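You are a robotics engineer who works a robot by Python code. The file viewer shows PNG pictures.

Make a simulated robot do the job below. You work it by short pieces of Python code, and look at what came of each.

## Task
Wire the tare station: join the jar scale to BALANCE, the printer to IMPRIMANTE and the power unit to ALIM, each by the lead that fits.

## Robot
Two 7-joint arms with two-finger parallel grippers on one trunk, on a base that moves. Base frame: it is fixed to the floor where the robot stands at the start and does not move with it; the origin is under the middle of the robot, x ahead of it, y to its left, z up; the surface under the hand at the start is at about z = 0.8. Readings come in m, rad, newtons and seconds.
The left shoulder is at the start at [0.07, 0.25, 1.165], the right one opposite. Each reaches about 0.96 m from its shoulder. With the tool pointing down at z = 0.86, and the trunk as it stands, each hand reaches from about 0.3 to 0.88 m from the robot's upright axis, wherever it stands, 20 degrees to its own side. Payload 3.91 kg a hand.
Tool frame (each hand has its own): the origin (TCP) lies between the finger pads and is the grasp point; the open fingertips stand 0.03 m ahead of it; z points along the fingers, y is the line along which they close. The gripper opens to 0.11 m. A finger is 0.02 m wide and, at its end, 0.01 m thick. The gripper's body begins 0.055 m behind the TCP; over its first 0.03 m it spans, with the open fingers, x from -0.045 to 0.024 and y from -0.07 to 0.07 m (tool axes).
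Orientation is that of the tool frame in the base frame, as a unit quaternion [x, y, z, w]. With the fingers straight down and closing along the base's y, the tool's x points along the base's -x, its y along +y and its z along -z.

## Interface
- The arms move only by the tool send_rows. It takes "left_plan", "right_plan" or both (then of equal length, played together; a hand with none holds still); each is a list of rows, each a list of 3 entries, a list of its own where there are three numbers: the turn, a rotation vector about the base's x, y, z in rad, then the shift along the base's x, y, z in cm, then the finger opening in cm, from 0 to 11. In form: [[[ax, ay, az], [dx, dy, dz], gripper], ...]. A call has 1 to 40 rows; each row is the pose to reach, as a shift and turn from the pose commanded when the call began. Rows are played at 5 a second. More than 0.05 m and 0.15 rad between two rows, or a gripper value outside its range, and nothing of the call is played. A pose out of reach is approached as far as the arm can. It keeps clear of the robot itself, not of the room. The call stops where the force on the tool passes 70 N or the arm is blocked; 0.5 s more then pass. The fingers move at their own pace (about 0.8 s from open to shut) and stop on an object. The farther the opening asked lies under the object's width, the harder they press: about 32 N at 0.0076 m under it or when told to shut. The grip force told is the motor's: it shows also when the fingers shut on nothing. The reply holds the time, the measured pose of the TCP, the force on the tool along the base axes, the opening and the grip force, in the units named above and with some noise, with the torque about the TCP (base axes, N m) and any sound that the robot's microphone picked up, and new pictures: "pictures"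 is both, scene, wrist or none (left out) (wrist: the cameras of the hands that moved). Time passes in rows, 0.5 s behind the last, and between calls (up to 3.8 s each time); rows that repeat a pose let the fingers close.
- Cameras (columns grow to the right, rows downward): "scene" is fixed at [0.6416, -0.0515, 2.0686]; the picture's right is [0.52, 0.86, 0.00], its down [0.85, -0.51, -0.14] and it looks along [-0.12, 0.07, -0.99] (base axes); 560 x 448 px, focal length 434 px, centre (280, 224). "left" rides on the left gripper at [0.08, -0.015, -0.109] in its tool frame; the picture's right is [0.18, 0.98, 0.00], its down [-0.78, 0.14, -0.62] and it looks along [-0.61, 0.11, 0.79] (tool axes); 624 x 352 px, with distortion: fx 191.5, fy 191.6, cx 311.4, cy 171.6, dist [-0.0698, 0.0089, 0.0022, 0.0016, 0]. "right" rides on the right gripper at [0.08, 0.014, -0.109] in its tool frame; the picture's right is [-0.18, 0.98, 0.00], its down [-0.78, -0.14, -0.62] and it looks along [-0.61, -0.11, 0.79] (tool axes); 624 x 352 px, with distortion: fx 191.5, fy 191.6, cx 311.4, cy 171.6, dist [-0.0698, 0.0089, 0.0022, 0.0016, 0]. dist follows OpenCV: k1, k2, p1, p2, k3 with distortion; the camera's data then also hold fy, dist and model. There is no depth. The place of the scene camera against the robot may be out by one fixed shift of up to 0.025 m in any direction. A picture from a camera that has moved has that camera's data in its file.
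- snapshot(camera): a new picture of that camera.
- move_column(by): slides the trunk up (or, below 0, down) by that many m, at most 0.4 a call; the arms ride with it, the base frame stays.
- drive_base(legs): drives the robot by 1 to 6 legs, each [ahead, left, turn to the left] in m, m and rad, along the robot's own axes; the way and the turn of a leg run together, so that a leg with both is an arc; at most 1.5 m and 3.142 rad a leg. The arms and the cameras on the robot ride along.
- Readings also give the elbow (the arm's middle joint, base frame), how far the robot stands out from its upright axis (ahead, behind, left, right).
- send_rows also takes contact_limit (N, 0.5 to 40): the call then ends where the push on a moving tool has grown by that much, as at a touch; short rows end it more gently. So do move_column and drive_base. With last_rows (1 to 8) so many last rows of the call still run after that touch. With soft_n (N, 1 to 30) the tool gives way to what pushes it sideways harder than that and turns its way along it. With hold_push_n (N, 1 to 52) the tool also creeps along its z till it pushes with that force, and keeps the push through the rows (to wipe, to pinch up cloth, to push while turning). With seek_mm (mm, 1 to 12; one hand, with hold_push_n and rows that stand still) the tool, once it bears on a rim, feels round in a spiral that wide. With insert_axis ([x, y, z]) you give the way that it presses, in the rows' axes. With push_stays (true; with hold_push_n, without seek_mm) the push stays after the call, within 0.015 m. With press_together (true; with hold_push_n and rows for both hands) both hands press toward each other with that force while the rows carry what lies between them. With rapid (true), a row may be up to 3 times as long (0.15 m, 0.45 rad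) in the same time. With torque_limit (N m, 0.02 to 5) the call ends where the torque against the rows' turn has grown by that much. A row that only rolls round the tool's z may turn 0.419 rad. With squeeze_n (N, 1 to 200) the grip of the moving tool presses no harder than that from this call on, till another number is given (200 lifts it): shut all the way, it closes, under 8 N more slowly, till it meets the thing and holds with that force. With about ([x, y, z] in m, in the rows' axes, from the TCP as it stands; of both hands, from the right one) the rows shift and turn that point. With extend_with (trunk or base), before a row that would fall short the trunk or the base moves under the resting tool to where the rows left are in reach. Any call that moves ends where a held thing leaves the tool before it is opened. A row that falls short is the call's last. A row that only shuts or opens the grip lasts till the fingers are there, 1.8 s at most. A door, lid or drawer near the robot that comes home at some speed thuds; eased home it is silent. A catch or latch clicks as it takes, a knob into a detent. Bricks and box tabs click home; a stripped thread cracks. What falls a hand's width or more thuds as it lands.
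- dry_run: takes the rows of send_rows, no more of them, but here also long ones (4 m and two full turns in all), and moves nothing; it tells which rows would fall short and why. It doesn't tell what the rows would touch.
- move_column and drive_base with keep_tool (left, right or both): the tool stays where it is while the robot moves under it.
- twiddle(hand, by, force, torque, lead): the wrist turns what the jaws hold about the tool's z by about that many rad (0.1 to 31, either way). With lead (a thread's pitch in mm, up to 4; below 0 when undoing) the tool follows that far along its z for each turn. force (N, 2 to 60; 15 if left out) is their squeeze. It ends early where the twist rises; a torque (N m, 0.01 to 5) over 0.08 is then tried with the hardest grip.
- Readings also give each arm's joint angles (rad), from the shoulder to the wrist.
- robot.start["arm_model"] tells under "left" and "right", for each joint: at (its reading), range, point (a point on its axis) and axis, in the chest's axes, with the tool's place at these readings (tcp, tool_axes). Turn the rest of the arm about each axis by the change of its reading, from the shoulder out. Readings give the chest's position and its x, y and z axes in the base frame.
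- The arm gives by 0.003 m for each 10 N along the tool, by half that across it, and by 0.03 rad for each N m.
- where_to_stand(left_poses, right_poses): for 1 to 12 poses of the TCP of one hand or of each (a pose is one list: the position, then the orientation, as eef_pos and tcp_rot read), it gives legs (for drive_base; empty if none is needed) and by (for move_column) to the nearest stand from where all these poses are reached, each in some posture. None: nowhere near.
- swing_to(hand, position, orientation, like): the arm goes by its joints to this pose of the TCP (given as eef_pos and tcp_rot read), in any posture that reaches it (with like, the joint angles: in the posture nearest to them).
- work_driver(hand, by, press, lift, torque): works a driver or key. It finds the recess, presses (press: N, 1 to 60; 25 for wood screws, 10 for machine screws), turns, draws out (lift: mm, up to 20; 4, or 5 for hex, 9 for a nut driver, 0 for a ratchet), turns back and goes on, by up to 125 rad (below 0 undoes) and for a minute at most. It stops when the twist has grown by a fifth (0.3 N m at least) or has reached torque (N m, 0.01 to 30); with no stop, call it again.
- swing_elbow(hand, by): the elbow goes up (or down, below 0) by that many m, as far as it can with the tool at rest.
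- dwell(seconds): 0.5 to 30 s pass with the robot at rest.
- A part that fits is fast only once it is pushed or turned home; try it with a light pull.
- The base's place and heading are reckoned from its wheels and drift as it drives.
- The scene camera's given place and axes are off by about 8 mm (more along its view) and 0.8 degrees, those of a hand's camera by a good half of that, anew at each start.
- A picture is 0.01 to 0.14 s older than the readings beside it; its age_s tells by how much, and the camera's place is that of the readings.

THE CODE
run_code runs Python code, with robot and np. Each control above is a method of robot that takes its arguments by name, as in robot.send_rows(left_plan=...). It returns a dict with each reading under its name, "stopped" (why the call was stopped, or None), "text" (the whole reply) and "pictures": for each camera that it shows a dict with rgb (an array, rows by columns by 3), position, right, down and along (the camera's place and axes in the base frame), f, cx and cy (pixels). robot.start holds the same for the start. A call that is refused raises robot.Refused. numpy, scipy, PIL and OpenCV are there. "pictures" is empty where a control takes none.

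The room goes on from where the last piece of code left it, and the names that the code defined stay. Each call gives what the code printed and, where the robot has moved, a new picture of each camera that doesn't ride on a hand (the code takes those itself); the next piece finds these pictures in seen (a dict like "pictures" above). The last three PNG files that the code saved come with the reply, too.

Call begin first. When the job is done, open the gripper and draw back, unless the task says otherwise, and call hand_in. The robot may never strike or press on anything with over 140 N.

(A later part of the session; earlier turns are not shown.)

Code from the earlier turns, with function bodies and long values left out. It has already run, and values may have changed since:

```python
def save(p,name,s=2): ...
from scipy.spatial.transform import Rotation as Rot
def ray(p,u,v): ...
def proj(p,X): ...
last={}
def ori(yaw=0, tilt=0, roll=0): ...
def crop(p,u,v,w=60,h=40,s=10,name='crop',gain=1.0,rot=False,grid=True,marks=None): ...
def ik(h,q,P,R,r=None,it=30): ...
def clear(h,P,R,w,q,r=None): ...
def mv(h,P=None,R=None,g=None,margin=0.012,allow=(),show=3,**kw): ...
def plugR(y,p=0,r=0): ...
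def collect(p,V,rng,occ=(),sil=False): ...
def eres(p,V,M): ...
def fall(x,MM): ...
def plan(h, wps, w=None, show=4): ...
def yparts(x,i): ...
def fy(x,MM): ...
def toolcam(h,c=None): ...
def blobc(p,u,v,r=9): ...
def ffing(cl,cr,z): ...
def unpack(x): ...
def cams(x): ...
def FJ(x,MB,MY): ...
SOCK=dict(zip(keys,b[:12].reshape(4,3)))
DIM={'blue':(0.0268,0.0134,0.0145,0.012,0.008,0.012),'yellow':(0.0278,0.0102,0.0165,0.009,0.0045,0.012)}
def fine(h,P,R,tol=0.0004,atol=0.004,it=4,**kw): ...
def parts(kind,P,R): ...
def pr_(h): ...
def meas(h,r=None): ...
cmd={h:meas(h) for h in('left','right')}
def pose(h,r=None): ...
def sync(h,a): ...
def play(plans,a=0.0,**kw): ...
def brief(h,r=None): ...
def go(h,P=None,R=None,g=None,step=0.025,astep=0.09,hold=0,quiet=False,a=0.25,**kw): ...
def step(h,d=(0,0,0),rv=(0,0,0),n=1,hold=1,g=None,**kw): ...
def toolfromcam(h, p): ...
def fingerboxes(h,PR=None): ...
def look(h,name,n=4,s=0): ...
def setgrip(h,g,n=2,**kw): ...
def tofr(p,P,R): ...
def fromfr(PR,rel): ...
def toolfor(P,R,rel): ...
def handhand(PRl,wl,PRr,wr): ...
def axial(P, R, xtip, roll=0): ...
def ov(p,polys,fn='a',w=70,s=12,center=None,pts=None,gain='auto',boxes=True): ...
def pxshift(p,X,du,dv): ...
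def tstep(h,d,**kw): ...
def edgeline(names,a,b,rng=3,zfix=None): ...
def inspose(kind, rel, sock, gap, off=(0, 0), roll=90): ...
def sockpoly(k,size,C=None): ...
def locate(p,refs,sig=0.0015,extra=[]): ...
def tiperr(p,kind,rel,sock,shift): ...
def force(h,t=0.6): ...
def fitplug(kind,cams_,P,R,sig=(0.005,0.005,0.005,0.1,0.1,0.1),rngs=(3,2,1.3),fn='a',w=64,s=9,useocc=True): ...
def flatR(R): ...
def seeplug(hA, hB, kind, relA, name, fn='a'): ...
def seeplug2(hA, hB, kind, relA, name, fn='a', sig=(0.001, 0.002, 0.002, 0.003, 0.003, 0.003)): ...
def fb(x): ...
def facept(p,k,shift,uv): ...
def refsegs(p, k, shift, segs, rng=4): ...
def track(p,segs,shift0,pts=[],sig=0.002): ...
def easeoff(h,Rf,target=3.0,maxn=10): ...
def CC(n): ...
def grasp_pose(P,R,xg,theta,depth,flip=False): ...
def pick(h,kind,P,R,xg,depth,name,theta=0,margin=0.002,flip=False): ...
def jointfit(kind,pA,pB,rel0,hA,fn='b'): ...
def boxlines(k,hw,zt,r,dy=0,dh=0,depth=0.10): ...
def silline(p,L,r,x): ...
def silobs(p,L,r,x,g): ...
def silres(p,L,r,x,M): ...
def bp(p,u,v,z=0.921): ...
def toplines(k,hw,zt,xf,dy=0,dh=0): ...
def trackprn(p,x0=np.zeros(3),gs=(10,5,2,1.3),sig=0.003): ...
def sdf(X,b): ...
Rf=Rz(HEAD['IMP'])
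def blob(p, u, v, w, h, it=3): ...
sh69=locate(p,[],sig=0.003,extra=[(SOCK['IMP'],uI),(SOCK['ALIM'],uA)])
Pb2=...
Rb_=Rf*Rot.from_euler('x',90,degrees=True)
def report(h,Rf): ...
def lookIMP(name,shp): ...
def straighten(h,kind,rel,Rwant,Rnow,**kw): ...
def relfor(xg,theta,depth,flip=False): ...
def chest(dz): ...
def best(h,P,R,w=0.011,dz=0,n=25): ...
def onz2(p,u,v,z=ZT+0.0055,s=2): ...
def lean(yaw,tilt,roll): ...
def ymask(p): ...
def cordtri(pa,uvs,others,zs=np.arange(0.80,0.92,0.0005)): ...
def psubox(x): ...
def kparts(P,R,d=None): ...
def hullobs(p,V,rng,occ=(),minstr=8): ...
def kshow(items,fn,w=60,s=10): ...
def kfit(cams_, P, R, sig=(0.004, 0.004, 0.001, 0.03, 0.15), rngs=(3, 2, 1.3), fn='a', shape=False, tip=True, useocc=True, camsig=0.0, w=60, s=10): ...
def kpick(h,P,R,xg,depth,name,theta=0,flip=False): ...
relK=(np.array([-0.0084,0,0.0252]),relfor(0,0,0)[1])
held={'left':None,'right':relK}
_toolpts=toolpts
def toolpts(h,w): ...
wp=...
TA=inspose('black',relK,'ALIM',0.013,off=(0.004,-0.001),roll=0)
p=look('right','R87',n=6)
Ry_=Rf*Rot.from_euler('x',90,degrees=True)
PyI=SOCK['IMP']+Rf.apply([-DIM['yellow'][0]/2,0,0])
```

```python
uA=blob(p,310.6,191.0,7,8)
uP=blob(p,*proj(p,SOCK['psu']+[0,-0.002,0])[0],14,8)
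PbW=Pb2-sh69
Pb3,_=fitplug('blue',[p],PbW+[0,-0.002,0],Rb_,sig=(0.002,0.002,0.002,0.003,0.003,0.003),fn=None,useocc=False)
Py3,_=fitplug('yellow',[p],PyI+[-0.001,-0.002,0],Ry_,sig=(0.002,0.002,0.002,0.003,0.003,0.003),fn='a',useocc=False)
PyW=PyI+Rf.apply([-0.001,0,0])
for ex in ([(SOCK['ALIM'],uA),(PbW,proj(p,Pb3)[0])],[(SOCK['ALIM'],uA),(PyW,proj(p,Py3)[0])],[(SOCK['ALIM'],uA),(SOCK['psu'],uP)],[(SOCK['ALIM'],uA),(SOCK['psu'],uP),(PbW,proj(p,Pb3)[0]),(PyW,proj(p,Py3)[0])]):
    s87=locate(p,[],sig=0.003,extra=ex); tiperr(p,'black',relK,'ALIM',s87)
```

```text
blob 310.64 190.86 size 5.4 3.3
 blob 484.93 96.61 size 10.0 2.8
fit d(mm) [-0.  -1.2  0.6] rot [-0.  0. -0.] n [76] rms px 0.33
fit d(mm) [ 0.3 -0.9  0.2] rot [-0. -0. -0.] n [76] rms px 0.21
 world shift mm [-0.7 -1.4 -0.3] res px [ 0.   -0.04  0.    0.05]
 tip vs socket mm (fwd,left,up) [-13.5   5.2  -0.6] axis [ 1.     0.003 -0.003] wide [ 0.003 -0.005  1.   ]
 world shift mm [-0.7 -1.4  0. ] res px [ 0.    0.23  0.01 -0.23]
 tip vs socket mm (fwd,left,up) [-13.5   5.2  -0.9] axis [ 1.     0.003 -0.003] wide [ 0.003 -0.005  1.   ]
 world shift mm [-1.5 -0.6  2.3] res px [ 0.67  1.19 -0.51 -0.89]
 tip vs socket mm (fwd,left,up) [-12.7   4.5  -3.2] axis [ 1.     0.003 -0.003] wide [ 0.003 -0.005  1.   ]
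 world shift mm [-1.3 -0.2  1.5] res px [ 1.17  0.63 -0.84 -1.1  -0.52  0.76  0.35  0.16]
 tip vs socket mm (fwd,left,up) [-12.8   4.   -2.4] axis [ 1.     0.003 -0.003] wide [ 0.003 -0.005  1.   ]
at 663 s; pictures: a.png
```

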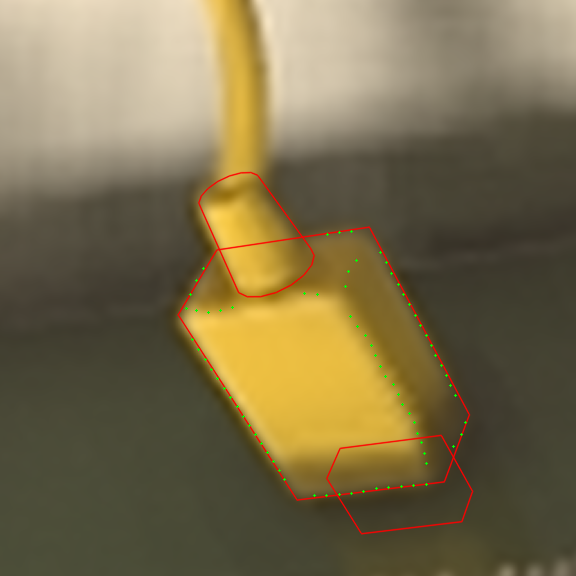

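```python
s87=locate(p,[],sig=0.003,extra=[(SOCK['ALIM'],uA),(PbW,proj(p,Pb3)[0]),(PyW,proj(p,Py3)[0])])
PbR=p['position']+ray(p,*proj(p,Pb3)[0])*np.linalg.norm(PbW+s87-p['position'])-s87
PyR=p['position']+ray(p,*proj(p,Py3)[0])*np.linalg.norm(PyW+s87-p['position'])-s87
def lookALIM(name,shp):
    p=look('right',name,n=6)
    b3,_=fitplug('blue',[p],PbR+shp,Rb_,sig=(0.002,0.002,0.002,0.003,0.003,0.003),fn=None,useocc=False)
    y3,_=fitplug('yellow',[p],PyR+shp,Ry_,sig=(0.002,0.002,0.002,0.003,0.003,0.003),fn=None,useocc=False)
    s_=locate(p,[],sig=0.0015,extra=[(PbR+shp,proj(p,b3)[0]),(PyR+shp,proj(p,y3)[0])])+shp
    e=tiperr(p,'black',relK,'ALIM',s_)
    circ=SOCK['ALIM']+s_+Rf.apply([[0,0.0028*np.cos(t),0.0028*np.sin(t)] for t in np.linspace(0,6.28,20)])
    ov(p,kparts(*fromfr(p['tool'],relK))[::2]+[circ],'a',w=50,s=15,center=SOCK['ALIM']+[-0.012,0,0])
    return s_,e
step('right',Rf.apply([0.009,-0.0052,0.0007]),n=4,contact_limit=4); brief('right')
s88,e=lookALIM('R88',s87)
```

```text
world shift mm [-0.6 -1.5 -0.2] res px [-0.05  0.13 -0.04  0.21  0.09 -0.32]
right t 663.9 pos [ 0.6068 -0.1234  0.8658] cmd-meas [ 1.1 -1.1 -1. ] F [-0.1, 0.3, 0.2] T [0.02, 0.0, -0.01] w 0.0107 gf 32.2 stop None
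fit d(mm) [0.9 0.3 1.3] rot [-0.  0. -0.] n [77] rms px 0.36
fit d(mm) [0.6 0.3 0.8] rot [-0. -0.  0.] n [80] rms px 0.21
 world shift mm [ 0.2 -0.4  1. ] res px [ 0.   -0.13  0.    0.11]
 tip vs socket mm (fwd,left,up) [-5.   0.4  0.2] axis [ 1.     0.004 -0.   ] wide [ 0.    -0.002  1.   ]
at 664 s; pictures: scene, a.png
```

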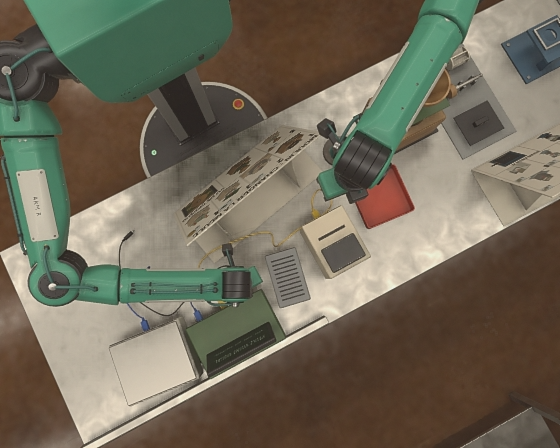

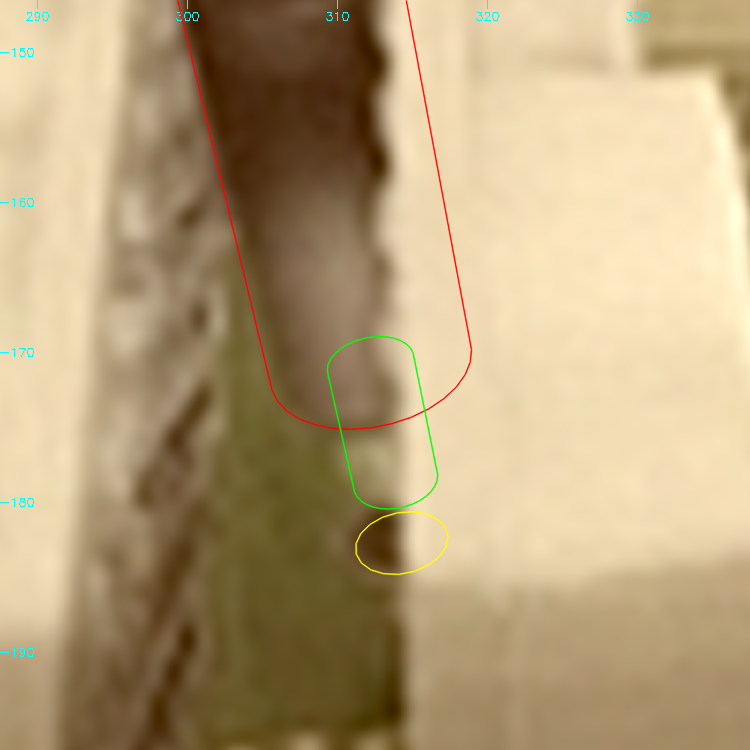

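```python
step('right',Rf.apply([0.001,-0.0004,-0.0001]),n=1,contact_limit=4)
step('right',Rf.apply([0.009,0,0]),n=9,contact_limit=5); brief('right'); report('right',Rf)
s89,e=lookALIM('R89',s88)
```

```text
right t 667.4 pos [ 0.6141 -0.125   0.8643] cmd-meas [0. 0. 0.] F [1.0, 0.1, -0.5] T [0.01, -0.03, 0.05] w 0.0107 gf 31.6 stop stopped in row 9 (right hand): the force on the tool changed by as much as was asked; the commanded pose now lies on the row's line, as far along as the tool got
  F(fwd,left,up) [ 1.4  0.2 -0.4] T [ 0.03 -0.06  0.01]
fit d(mm) [-0.4 -1.1  0.6] rot [-0.  0. -0.] n [86] rms px 0.35
fit d(mm) [-0.3 -1.5  0.4] rot [-0. -0.  0.] n [81] rms px 0.19
 world shift mm [-0.9  0.2 -0.5] res px [-0.01 -0.1   0.01  0.11]
 tip vs socket mm (fwd,left,up) [ 2.5 -0.1 -0.4] axis [1.    0.003 0.001] wide [-0.001 -0.003  1.   ]
at 669 s; pictures: scene, a.png
```

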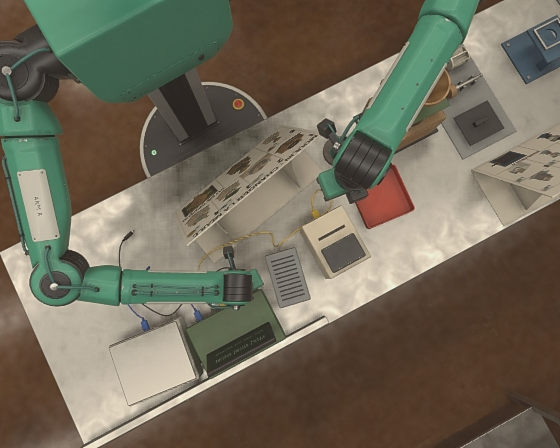

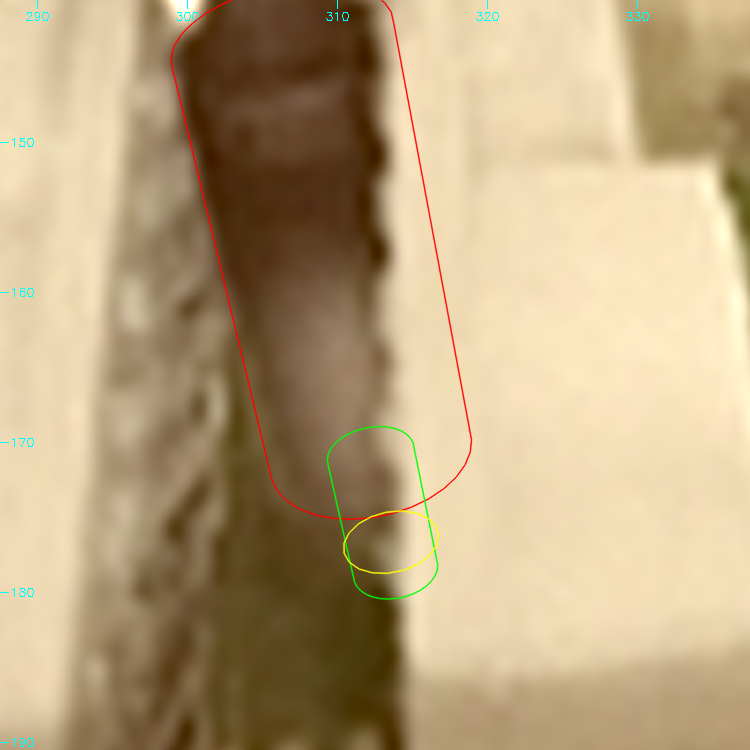

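```python
r=step('right',Rf.apply([0.012,0,0.0002]),n=12,contact_limit=15); brief('right'); report('right',Rf)
s90,e=lookALIM('R90',s89)
```

```text
right t 671.8 pos [ 0.6218 -0.1254  0.8656] cmd-meas [0. 0. 0.] F [-3.8, -0.8, 2.5] T [0.0, -0.03, -0.03] w 0.0107 gf 32.3 stop stopped in row 13 (right hand): the force on the tool changed by as much as was asked; the commanded pose now lies on the row's line, as far along as the tool got
   >> heard: snap
  F(fwd,left,up) [-2.8 -0.3  3. ] T [-0.    0.01 -0.02]
fit d(mm) [ 1.6 -1.   0.7] rot [-0.  0. -0.] n [86] rms px 0.31
fit d(mm) [ 1.  -0.7 -0. ] rot [-0.  0.  0.] n [87] rms px 0.22
 world shift mm [ 1.   0.1 -0.4] res px [-0.06 -0.2   0.05  0.17]
 tip vs socket mm (fwd,left,up) [ 8.8 -0.4 -1. ] axis [ 1.     0.004 -0.015] wide [0.015 0.003 1.   ]
at 673 s; pictures: scene, a.png
```

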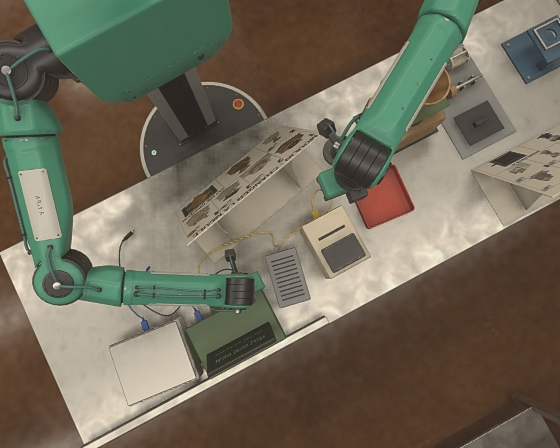

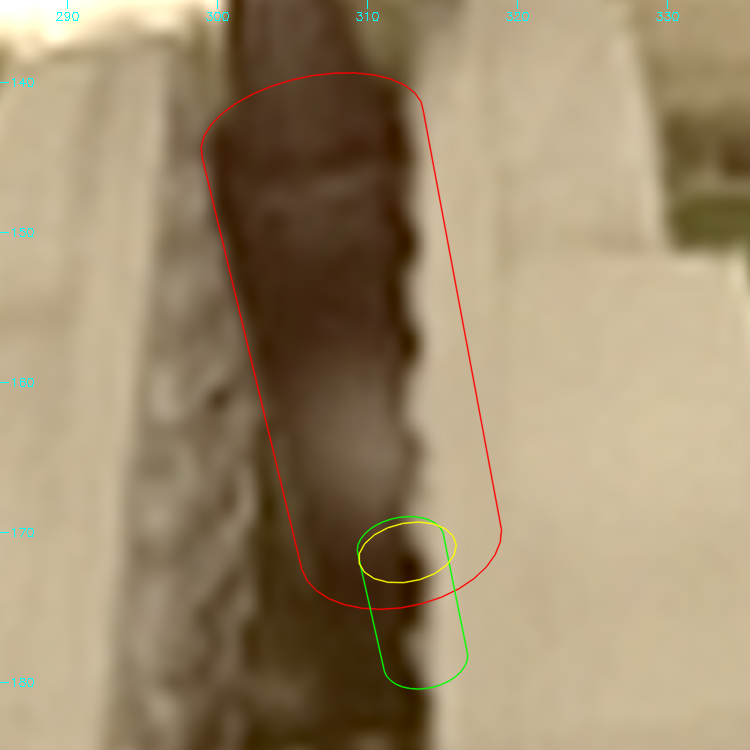

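```python
step('right',Rf.apply([0,0,0.0003]),n=1)
f=easeoff('right',Rf,target=2.2)
s91,e=lookALIM('R91',s90); report('right',Rf)
```

```text
F [-2.8  0.1  0.2]
  F [ 2.8 -0.1  2.3]
fit d(mm) [1.  0.3 0.7] rot [-0.  0. -0.] n [86] rms px 0.33
fit d(mm) [0.6 0.3 0.2] rot [-0.  0.  0.] n [85] rms px 0.23
 world shift mm [0.5 0.  0.8] res px [-0.01 -0.16  0.    0.14]
 tip vs socket mm (fwd,left,up) [ 8.4  0.1 -0.2] axis [ 1.     0.004 -0.009] wide [ 0.009 -0.001  1.   ]
  F(fwd,left,up) [ 2.6 -0.8  1.2] T [-0.   -0.1  -0.03]
at 676 s; pictures: scene, a.png
```

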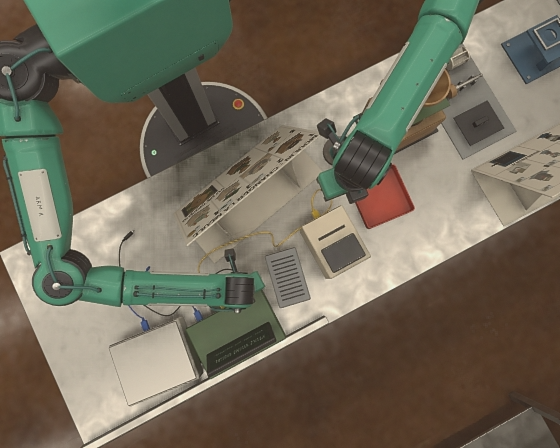

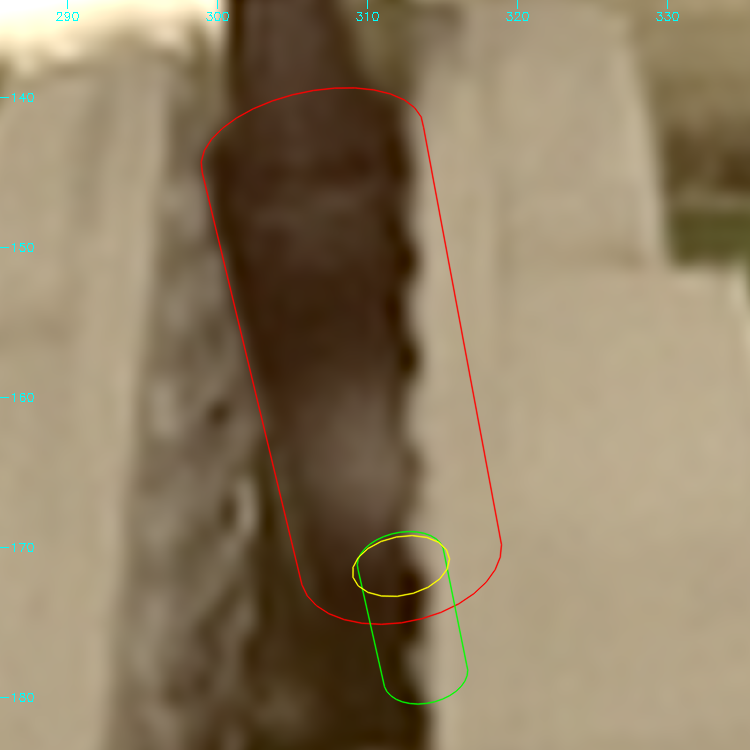

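```python
step('right',Rf.apply([0.0025,0,0.0002]),n=2); brief('right'); report('right',Rf)
step('right',Rf.apply([-0.001,0,0]),n=1); report('right',Rf)
setgrip('right',3.0,4); held['right']=None; sync('right',1); brief('right')
P,R=cmd['right']
mv('right',P+[0,0,0.022],R,step=0.006,margin=0.008)
p=look('right','R92',n=6); save(p,'b.png',2); crop(p,290,160,150,100,8,'a',gain='auto')
```

```text
right t 676.9 pos [ 0.6218 -0.1254  0.8656] cmd-meas [ 1.3 -0.1  0.5] F [-4.3, 1.3, 0.6] T [-0.03, 0.05, -0.01] w 0.0107 gf 32.2 stop None
  F(fwd,left,up) [-5.3 -1.   1.4] T [-0.01  0.03  0.01]
  F(fwd,left,up) [-4.8 -1.2 -0.1] T [0.01 0.02 0.02]
right t 680.2 pos [ 0.6219 -0.1254  0.8656] cmd-meas [0. 0. 0.] F [-1.0, 0.2, 0.7] T [0.02, -0.02, 0.01] w 0.0295 gf 0.0 stop None
  clr [('finger-term', 12, 0.5), ('finger-psu', 39, 0.5), ('body-disp', 45, 0.5)] ikerr 0.000 q [ 1.2   0.48 -1.58  1.43  1.28 -1.36  1.04]
right t 681.3 pos [ 0.6217 -0.1259  0.887 ] cmd-meas [0.1 0.4 0.5] F [0.2, 0.3, 0.4] T [0.01, -0.01, -0.04] w 0.0295 gf 0.0 stop None
at 682 s; pictures: scene, b.png, a.png
```

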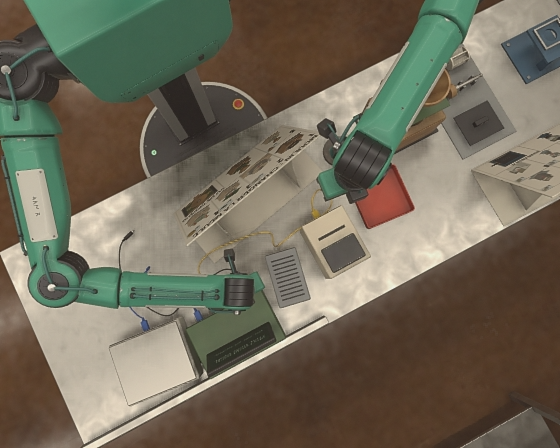

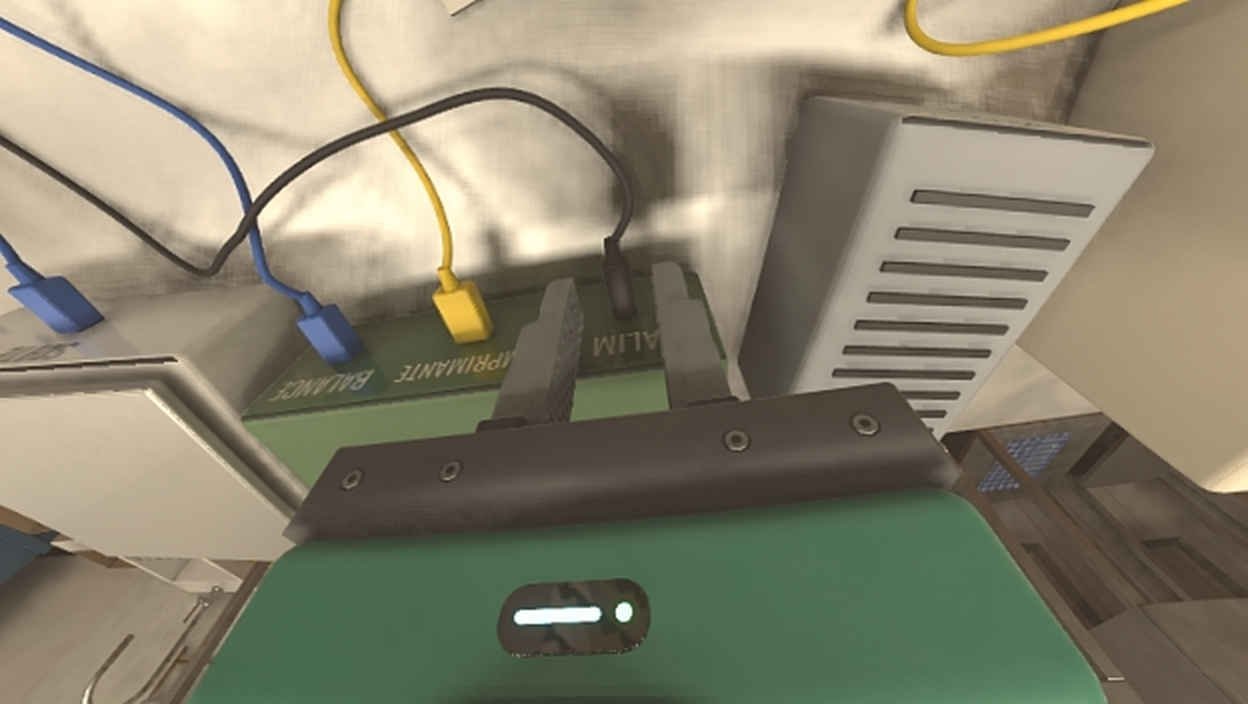

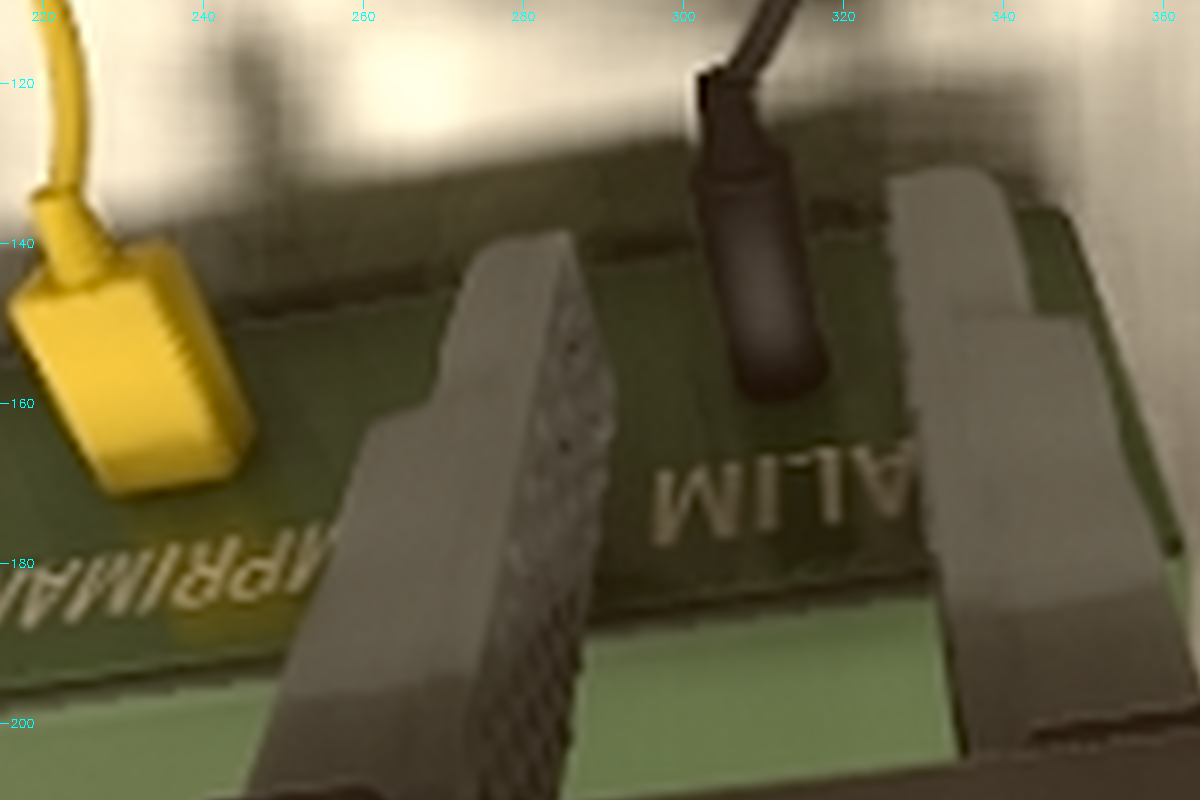

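```python
wp=[((0.618,-0.125,0.94),ori(-3.5,-6)),((0.61,-0.25,0.97),ori(10,-8)),((0.50,-0.40,1.0),ori(30,-3)),((0.35,-0.40,0.97),ori(75,0))]
plan('right',wp)
for P,R in wp: mv('right',P,R,step=0.025,astep=0.1,margin=0.008)
p=look('right','R93',n=6); save(p,'a.png',2)
```

```text
[ 0.618 -0.125  0.94 ] [('finger-term', 14, 0.2), ('body-disp', 43, 0.6), ('finger-psu', 46, 0.2), ('cam-sign', 55, 0.4)] e0.000 [ 1.26  0.49 -1.54  1.46  1.4  -1.48  1.03]
[ 0.61 -0.25  0.97] [('finger-term', 41, 0.1), ('cam-sign', 43, 0.6), ('body-disp', 43, 0.5), ('finger-psu', 70, 0.1)] e0.000 [ 1.3   0.73 -1.53  1.54  1.46 -1.53  0.64]
[ 0.5 -0.4  1. ] [('body-disp', 52, 0.1), ('finger-scale', 62, 0.2), ('finger-term', 68, 0.1), ('cam-sign', 80, 0.1)] e0.000 [ 1.3   1.23 -1.54  1.93  1.42 -1.45  0.18]
[ 0.35 -0.4   0.97] [('finger-scale', 104, 0.1), ('finger-table', 140, 1.0), ('body-sign', 148, 0.1), ('body-scale', 166, 0.2)] e0.000 [ 1.18  1.54 -1.65  2.32  1.24 -1.24 -0.47]
  clr [('finger-term', 14, 0.2), ('body-disp', 43, 0.6), ('finger-psu', 46, 0.2)] ikerr 0.000 q [ 1.26  0.49 -1.54  1.46  1.4  -1.48  1.03]
right t 682.9 pos [ 0.6184 -0.126   0.9413] cmd-meas [-0.3  0.8 -1. ] F [-0.5, 0.2, 0.6] T [0.0, 0.0, -0.02] w 0.0295 gf 0.1 stop None
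  clr [('finger-term', 41, 0.1), ('cam-sign', 43, 0.6), ('body-disp', 44, 0.5)] ikerr 0.000 q [ 1.31  0.73 -1.54  1.54  1.46 -1.53  0.64]
right t 684.5 pos [ 0.6108 -0.2521  0.9694] cmd-meas [-0.6  1.6  0.4] F [-0.4, 0.1, 0.3] T [-0.01, -0.02, 0.02] w 0.0295 gf 0.0 stop None
  clr [('body-disp', 52, 0.1), ('finger-scale', 61, 0.2), ('finger-term', 68, 0.1)] ikerr 0.000 q [ 1.3   1.22 -1.54  1.92  1.42 -1.45  0.19]
right t 687.0 pos [ 0.4981 -0.4004  0.9999] cmd-meas [1.4 0.3 0.1] F [0.1, 0.3, 0.1] T [-0.02, 0.0, -0.02] w 0.0295 gf 0.0 stop None
  clr [('finger-scale', 104, 0.1), ('finger-table', 140, 1.0), ('body-sign', 148, 0.1)] ikerr 0.000 q [ 1.19  1.53 -1.64  2.33  1.24 -1.26 -0.46]
right t 689.2 pos [ 0.3511 -0.4006  0.9705] cmd-meas [-0.8  0.5 -0.4] F [-0.4, 0.8, 0.0] T [-0.02, -0.02, 0.03] w 0.0295 gf 0.1 stop None
at 690 s; pictures: scene, a.png
```

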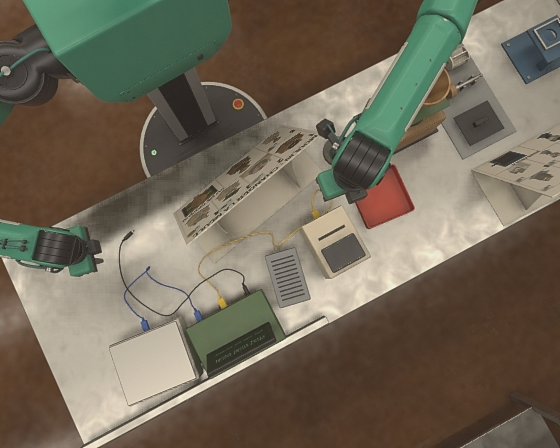

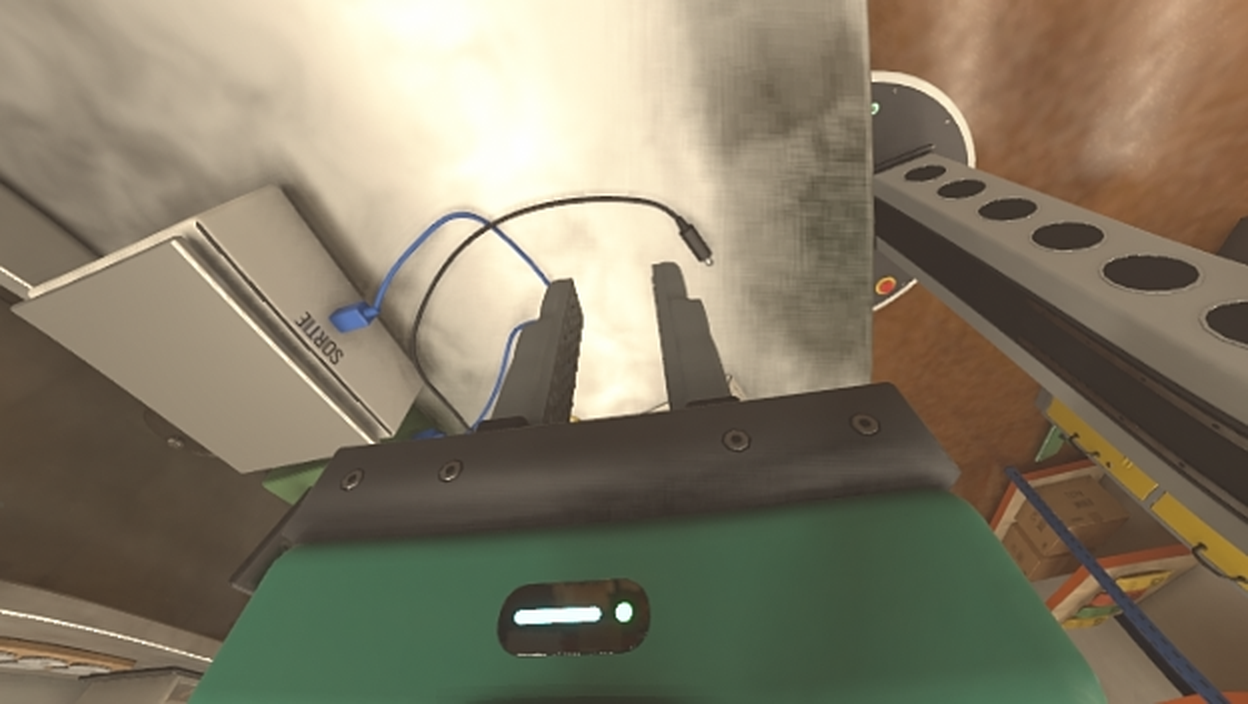

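```python
ZK=0.8000+0.0056
a_,b_=onz2(p,687,229,ZK),onz2(p,704,256,ZK); K1=(a_+b_)/2; h1=np.arctan2(*(b_-a_)[1::-1])
Pk,Rk,_=kfit([p],K1,plugR(h1),sig=(0.004,0.004,0.0002,0.003,0.15),rngs=(3,2,1.3),w=50,s=12,tip=False); print(Pk,Rk.as_euler('ZYX',degrees=True))
relR=relfor(0.0145,0,0.0046); relL=relfor(-0.0100,-6,0.0048)
G,RG=grasp_pose(Pk,flatR(Rk),0.0145,0,0.0046)
plan('right',[(G+[0,0,0.05],RG),(G+[0,0,0.003],RG)])
def meet(P,yaw,rl,rr_,pitch=0):
    R=plugR(np.radians(yaw),np.radians(pitch))
    return toolfor(np.array(P),R*Rot.from_euler('x',rl,degrees=True),relL),toolfor(np.array(P),R*Rot.from_euler('x',rr_,degrees=True),relR)
for P in ((0.56,-0.05,1.15),(0.56,-0.10,1.15)):
  for rl,rr_ in ((-50,60),(-40,70),(-60,50),(-45,55)):
    TL_,TR_=meet(P,-5,rl,rr_)
    ql,el=ik('left',last['left_joint angles'],*TL_,it=80); qr,er=ik('right',last['right_joint angles'],*TR_,it=80)
    cl=min(clear('left',*TL_,0.03,ql).items(),key=lambda x:x[1]); cr=min(clear('right',*TR_,0.03,qr).items(),key=lambda x:x[1])
    print(P,rl,rr_,handhand(TL_,0.03,TR_,0.011)[:3],round(el,3),ql.round(2),round(er,3),qr.round(2),cl[0],round(cl[1],3),cr[0],round(cr[1],3))
```

```text
kfit [-0.2 -0.3 -0. ] [0.   0.05]  n [(38, 0)] cost 0.2 
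[ 0.3137 -0.3426  0.8056] [103.2773   0.0005   0.    ]
[ 0.3103 -0.3285  0.881 ] [('finger-table', 51, 1.0), ('body-sign', 101, 1.0), ('finger-sign', 117, 1.0), ('finger-signbase', 123, 1.0)] e0.000 [ 1.01  1.32 -1.78  2.34  0.9  -1.16 -0.62]
[ 0.3103 -0.3285  0.834 ] [('finger-table', 4, 1.0), ('body-table', 89, 1.0), ('body-sign', 94, 1.0), ('finger-sign', 112, 1.0)] e0.000 [ 0.94  1.25 -1.82  2.24  0.82 -1.08 -0.59]
(0.56, -0.05, 1.15) -50 60 [('finger/finger', 4), ('body/body', 47), ('finger/body', 54)] 0.0 [ 1.53  0.55 -1.54  1.72 -1.    0.92 -2.32] 0.0 [ 1.35  0.85 -1.39  1.87  2.08 -0.74  0.81] ('finger', 'sign') 0.108 ('body', 'sign') 0.094
(0.56, -0.05, 1.15) -40 70 [('finger/finger', 4), ('body/body', 47), ('finger/body', 54)] 0.0 [ 1.62  0.5  -1.59  1.7  -1.07  1.01 -2.2 ] 0.0 [ 1.28  0.88 -1.38  1.86  2.31 -0.62  0.56] ('finger', 'sign') 0.111 ('body', 'sign') 0.084
(0.56, -0.05, 1.15) -60 50 [('finger/finger', 4), ('body/body', 47), ('finger/body', 54)] 0.0 [ 1.42  0.59 -1.47  1.72 -0.9   0.84 -2.48] 0.0 [ 1.41  0.81 -1.38  1.87  1.91 -0.89  1.  ] ('finger', 'sign') 0.106 ('body', 'sign') 0.107
(0.56, -0.05, 1.15) -45 55 [('finger/finger', 3), ('body/body', 28), ('finger/body', 53)] 0.0 [ 1.58  0.53 -1.57  1.71 -1.03  0.96 -2.26] 0.0 [ 1.38  0.83 -1.39  1.87  1.99 -0.81  0.91] ('finger', 'sign') 0.11 ('body', 'sign') 0.1
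(0.56, -0.1, 1.15) -50 60 [('finger/finger', 4), ('body/body', 47), ('finger/body', 54)] 0.0 [ 1.53  0.44 -1.54  1.66 -1.04  0.88 -2.26] 0.0 [ 1.35  0.95 -1.39  1.87  2.19 -0.79  0.68] ('finger', 'sign') 0.102 ('body', 'sign') 0.096
(0.56, -0.1, 1.15) -40 70 [('finger/finger', 4), ('body/body', 47), ('finger/body', 54)] 0.0 [ 1.62  0.38 -1.59  1.63 -1.09  0.99 -2.15] 0.0 [ 1.27  0.98 -1.37  1.86  2.42 -0.7   0.43] ('finger', 'sign') 0.104 ('body', 'sign') 0.085
(0.56, -0.1, 1.15) -60 50 [('finger/finger', 4), ('body/body', 47), ('finger/body', 54)] 0.0 [ 1.42  0.48 -1.47  1.68 -0.96  0.8  -2.41] 0.0 [ 1.4   0.91 -1.38  1.87  2.   -0.93  0.88] ('finger', 'sign') 0.1 ('body', 'sign') 0.11
(0.56, -0.1, 1.15) -45 55 [('finger/finger', 3), ('body/body', 28), ('finger/body', 53)] 0.0 [ 1.58  0.41 -1.57  1.65 -1.07  0.93 -2.2 ] 0.0 [ 1.38  0.94 -1.38  1.87  2.09 -0.85  0.79] ('finger', 'sign') 0.103 ('body', 'sign') 0.103
at 690 s; pictures: a.png
```

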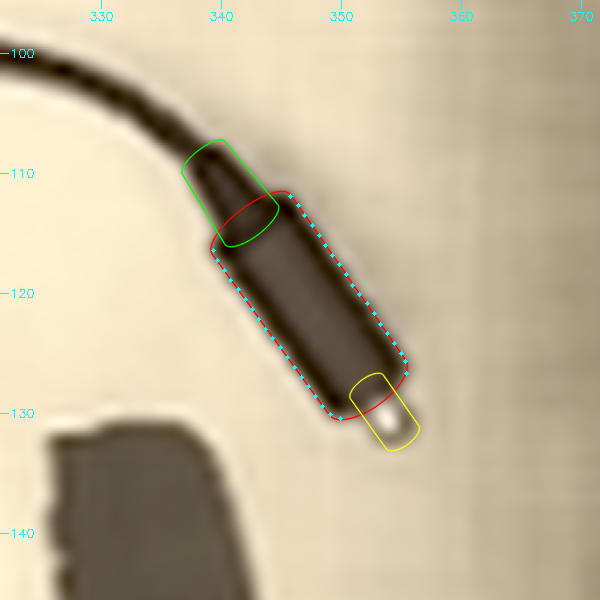

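```python
mv('right',G+[0,0,0.05],RG,step=0.02,astep=0.1)
d,rv=kpick('right',Pk,flatR(Rk),0.0145,0.0046,'R94')
```

```text
clr [('finger-table', 51, 1.0), ('body-sign', 101, 1.0), ('finger-sign', 117, 1.0)] ikerr 0.000 q [ 1.01  1.32 -1.78  2.34  0.9  -1.16 -0.62]
right t 691.5 pos [ 0.3106 -0.328   0.8798] cmd-meas [-0.2 -0.4  0.9] F [-0.8, 0.3, 0.7] T [0.0, 0.0, 0.0] w 0.0295 gf 0.0 stop None
  clr [('finger-table', 21, 1.0), ('body-sign', 97, 1.0), ('body-table', 106, 1.0)] ikerr 0.000 q [ 0.97  1.28 -1.82  2.28  0.84 -1.11 -0.6 ]
right t 693.1 pos [ 0.3101 -0.3275  0.851 ] cmd-meas [ 0.2 -0.9 -0. ] F [-0.6, 1.1, -0.5] T [0.03, 0.0, 0.02] w 0.0295 gf 0.1 stop None
  clr [('finger-table', 5, 1.0), ('body-table', 90, 1.0), ('body-sign', 94, 1.0)] ikerr 0.000 q [ 0.94  1.25 -1.82  2.24  0.82 -1.08 -0.59]
right t 694.5 pos [ 0.3103 -0.3287  0.8343] cmd-meas [0.  0.2 0.6] F [0.3, 0.1, -0.2] T [0.02, 0.02, 0.0] w 0.0295 gf 0.0 stop None
kfit [0.5 0.4 0.2] [ 0.    -0.001]  n [(77, 16)] cost 3.0 
trim [-1.   0.1 -3.8] [-0.003 -0.003  0.002]
at 695 s; pictures: scene, a.png
```

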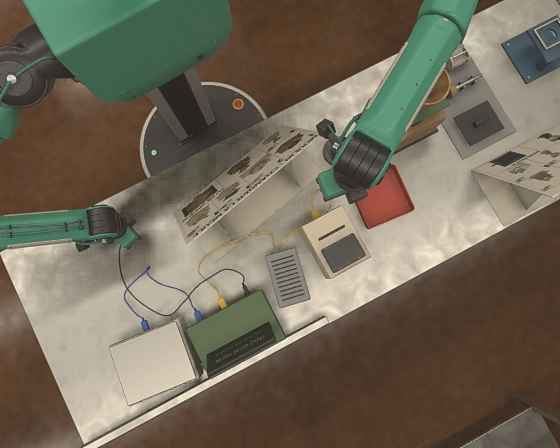

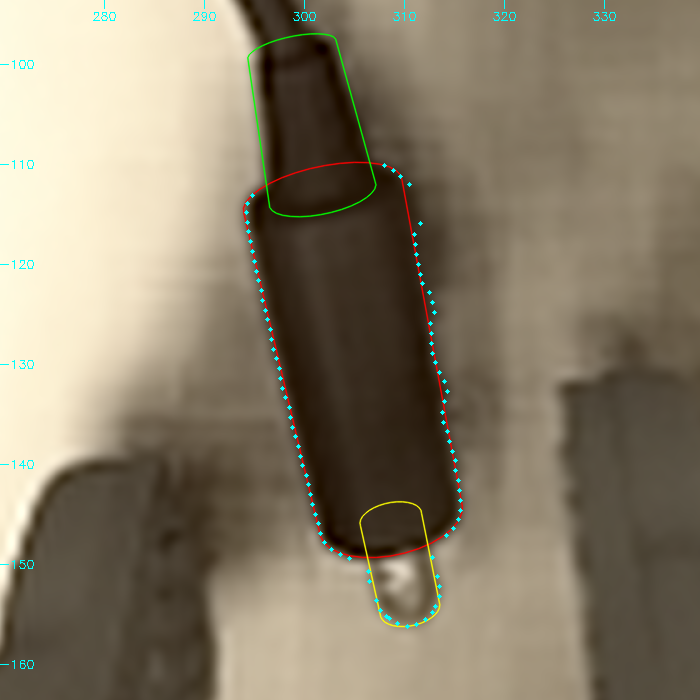

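```python
step('right',d,rv=rv,n=4,contact_limit=3); brief('right')
p=look('right','R95',n=6); P2,R2,_=kfit([p],Pk,flatR(Rk),sig=(0.003,0.003,0.0005,0.005,0.05),fn=None); r_=tofr(p,P2,R2); print(r_[0],(r_[1]*relR[1].inv()).as_rotvec())
e=r_[0]-relR[0]
if abs(e[0])>0.0006 or abs(e[1])>0.0006: tstep('right',[e[0],e[1],0],n=1)
setgrip('right',1.7,3); setgrip('right',0,4); brief('right')
step('right',[0,0,0.02],n=4); brief('right')
p=look('right','R96',n=6)
P2,R2,_=kfit([p],*fromfr(p['tool'],relR),sig=(0.002,0.0003,0.0005,0.01,0.02),rngs=(2,1.3),w=70,s=11); r_=tofr(p,P2,R2); print(r_[0],(r_[1]*relR[1].inv()).as_rotvec())
```

```text
right t 696.2 pos [ 0.3092 -0.3291  0.8321] cmd-meas [ 0.1  0.6 -1. ] F [-0.8, 0.6, 0.0] T [0.02, -0.01, 0.0] w 0.0295 gf 0.0 stop None
kfit [1.1 1.3 0.1] [ 0.001 -0.006]  n [(82, 15)] cost 2.3 
[ 0.0144 -0.0005  0.026 ] [-0.0043  0.0011  0.012 ]
right t 698.9 pos [ 0.3092 -0.3291  0.8319] cmd-meas [ 0.1  0.6 -0.8] F [-1.1, -0.4, 1.9] T [-0.07, 0.01, 0.0] w 0.0111 gf 32.2 stop None
right t 700.4 pos [ 0.3099 -0.3287  0.8518] cmd-meas [-0.6  0.2 -0.7] F [-0.4, -0.1, -0.1] T [0.02, 0.01, 0.01] w 0.0111 gf 32.1 stop None
kfit [-0.2  0.  -0.1] [0.003 0.004]  n [(50, 17)] cost 2.3 
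[0.0147 0.     0.0255] [-0.      0.0025 -0.0038]
at 701 s; pictures: scene, a.png
```

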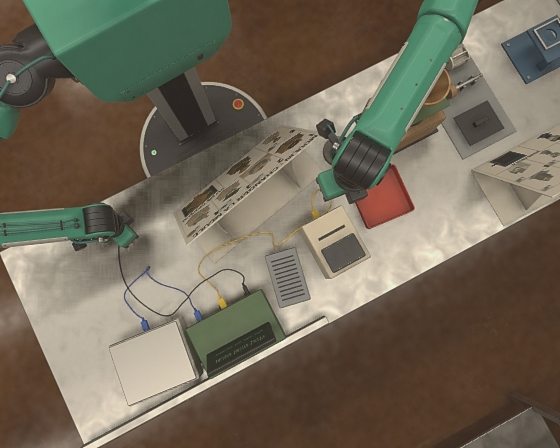

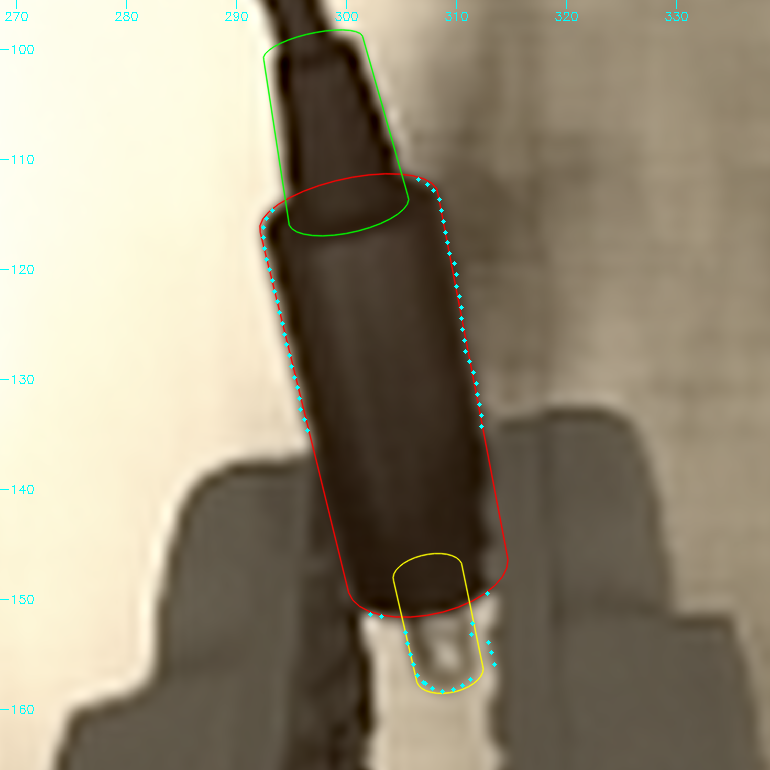

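```python
relR=(np.array([0.0147,0,0.0256]),relR[1]); held['right']=relR
PM=np.array([0.565,-0.08,1.15])
TL_,TR_=meet(PM,-5,-55,55)
wp=[((0.35,-0.36,0.97),ori(85,0)),((0.50,-0.35,1.04),ori(40,0)),((0.59,-0.24,1.12),lean(10,0,22)),TR_]
plan('right',wp); print(handhand(cmd['left'],0.032,TR_,0.011))
for P,R in wp: mv('right',P,R,step=0.018,astep=0.08,margin=0.015)
p=look('right','R97',n=4); save(p,'a.png',2)
P2,R2,_=kfit([p],*fromfr(p['tool'],relR),sig=(0.002,0.0003,0.0005,0.01,0.02),rngs=(2,1.3),fn=None); r_=tofr(p,P2,R2); print(r_[0],(r_[1]*relR[1].inv()).as_rotvec())
```

```text
[ 0.35 -0.36  0.97] [('plug-table', 31, 0.1), ('finger-table', 32, 0.1), ('body-sign', 103, 0.1), ('body-table', 117, 0.1)] e0.000 [ 1.17  1.44 -1.63  2.36  1.2  -1.29 -0.51]
[ 0.5  -0.35  1.04] [('body-sign', 106, 1.0), ('finger-scale', 141, 1.0), ('plug-table', 144, 0.1), ('finger-table', 145, 0.1)] e0.000 [ 1.33  1.18 -1.47  2.01  1.44 -1.5   0.14]
[ 0.59 -0.24  1.12] [('body-sign', 101, 0.1), ('plug-sign', 101, 1.0), ('finger-sign', 106, 0.8), ('finger-disp', 138, 1.0)] e0.000 [ 1.4   0.91 -1.34  1.71  1.8  -1.46  0.6 ]
[ 0.5778 -0.1022  1.1647] [('plug-sign', 86, 0.3), ('body-sign', 103, 1.0), ('finger-sign', 109, 0.4), ('finger-disp', 141, 0.1)] e0.000 [ 1.23  0.86 -1.19  1.86  1.95 -0.94  0.88]
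[('body/finger', 199), ('body/body', 201), ('body/plug', 210), ('finger/finger', 212)]
  clr [('plug-table', 31, 0.1), ('finger-table', 32, 0.1), ('body-sign', 103, 0.1)] ikerr 0.000 q [ 1.17  1.44 -1.63  2.36  1.2  -1.29 -0.51]
right t 703.0 pos [ 0.3507 -0.3611  0.971 ] cmd-meas [-0.5  0.8 -0.8] F [0.3, 0.8, -0.5] T [-0.03, -0.03, 0.01] w 0.0111 gf 32.0 stop None
  clr [('body-sign', 106, 1.0), ('finger-scale', 141, 1.0), ('plug-table', 144, 0.1)] ikerr 0.000 q [ 1.31  1.17 -1.44  2.01  1.43 -1.51  0.14]
right t 705.5 pos [ 0.5    -0.3493  1.0397] cmd-meas [ 0.  -0.5  0.2] F [0.1, 0.0, -0.2] T [0.0, 0.0, -0.01] w 0.0111 gf 32.6 stop None
  clr [('body-sign', 100, 0.1), ('plug-sign', 101, 1.0), ('finger-sign', 106, 0.8)] ikerr 0.000 q [ 1.44  0.92 -1.38  1.71  1.82 -1.44  0.6 ]
right t 708.0 pos [ 0.5911 -0.2381  1.1196] cmd-meas [-0.8 -1.4  0.3] F [-1.1, -0.7, 0.1] T [0.0, 0.0, 0.02] w 0.0112 gf 32.4 stop None
  clr [('plug-sign', 86, 0.3), ('body-sign', 103, 1.0), ('finger-sign', 109, 0.4)] ikerr 0.000 q [ 1.27  0.87 -1.23  1.86  1.97 -0.92  0.87]
right t 710.4 pos [ 0.5793 -0.1028  1.1661] cmd-meas [-1.1  0.5 -1.1] F [-0.5, -0.5, -0.6] T [-0.03, 0.0, 0.02] w 0.0112 gf 31.7 stop None
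kfit [ 0.2  0.1 -0. ] [0.002 0.014]  n [(41, 16)] cost 2.2 
[0.0145 0.0001 0.0256] [ 0.      0.0015 -0.0136]
at 711 s; pictures: scene, a.png
```

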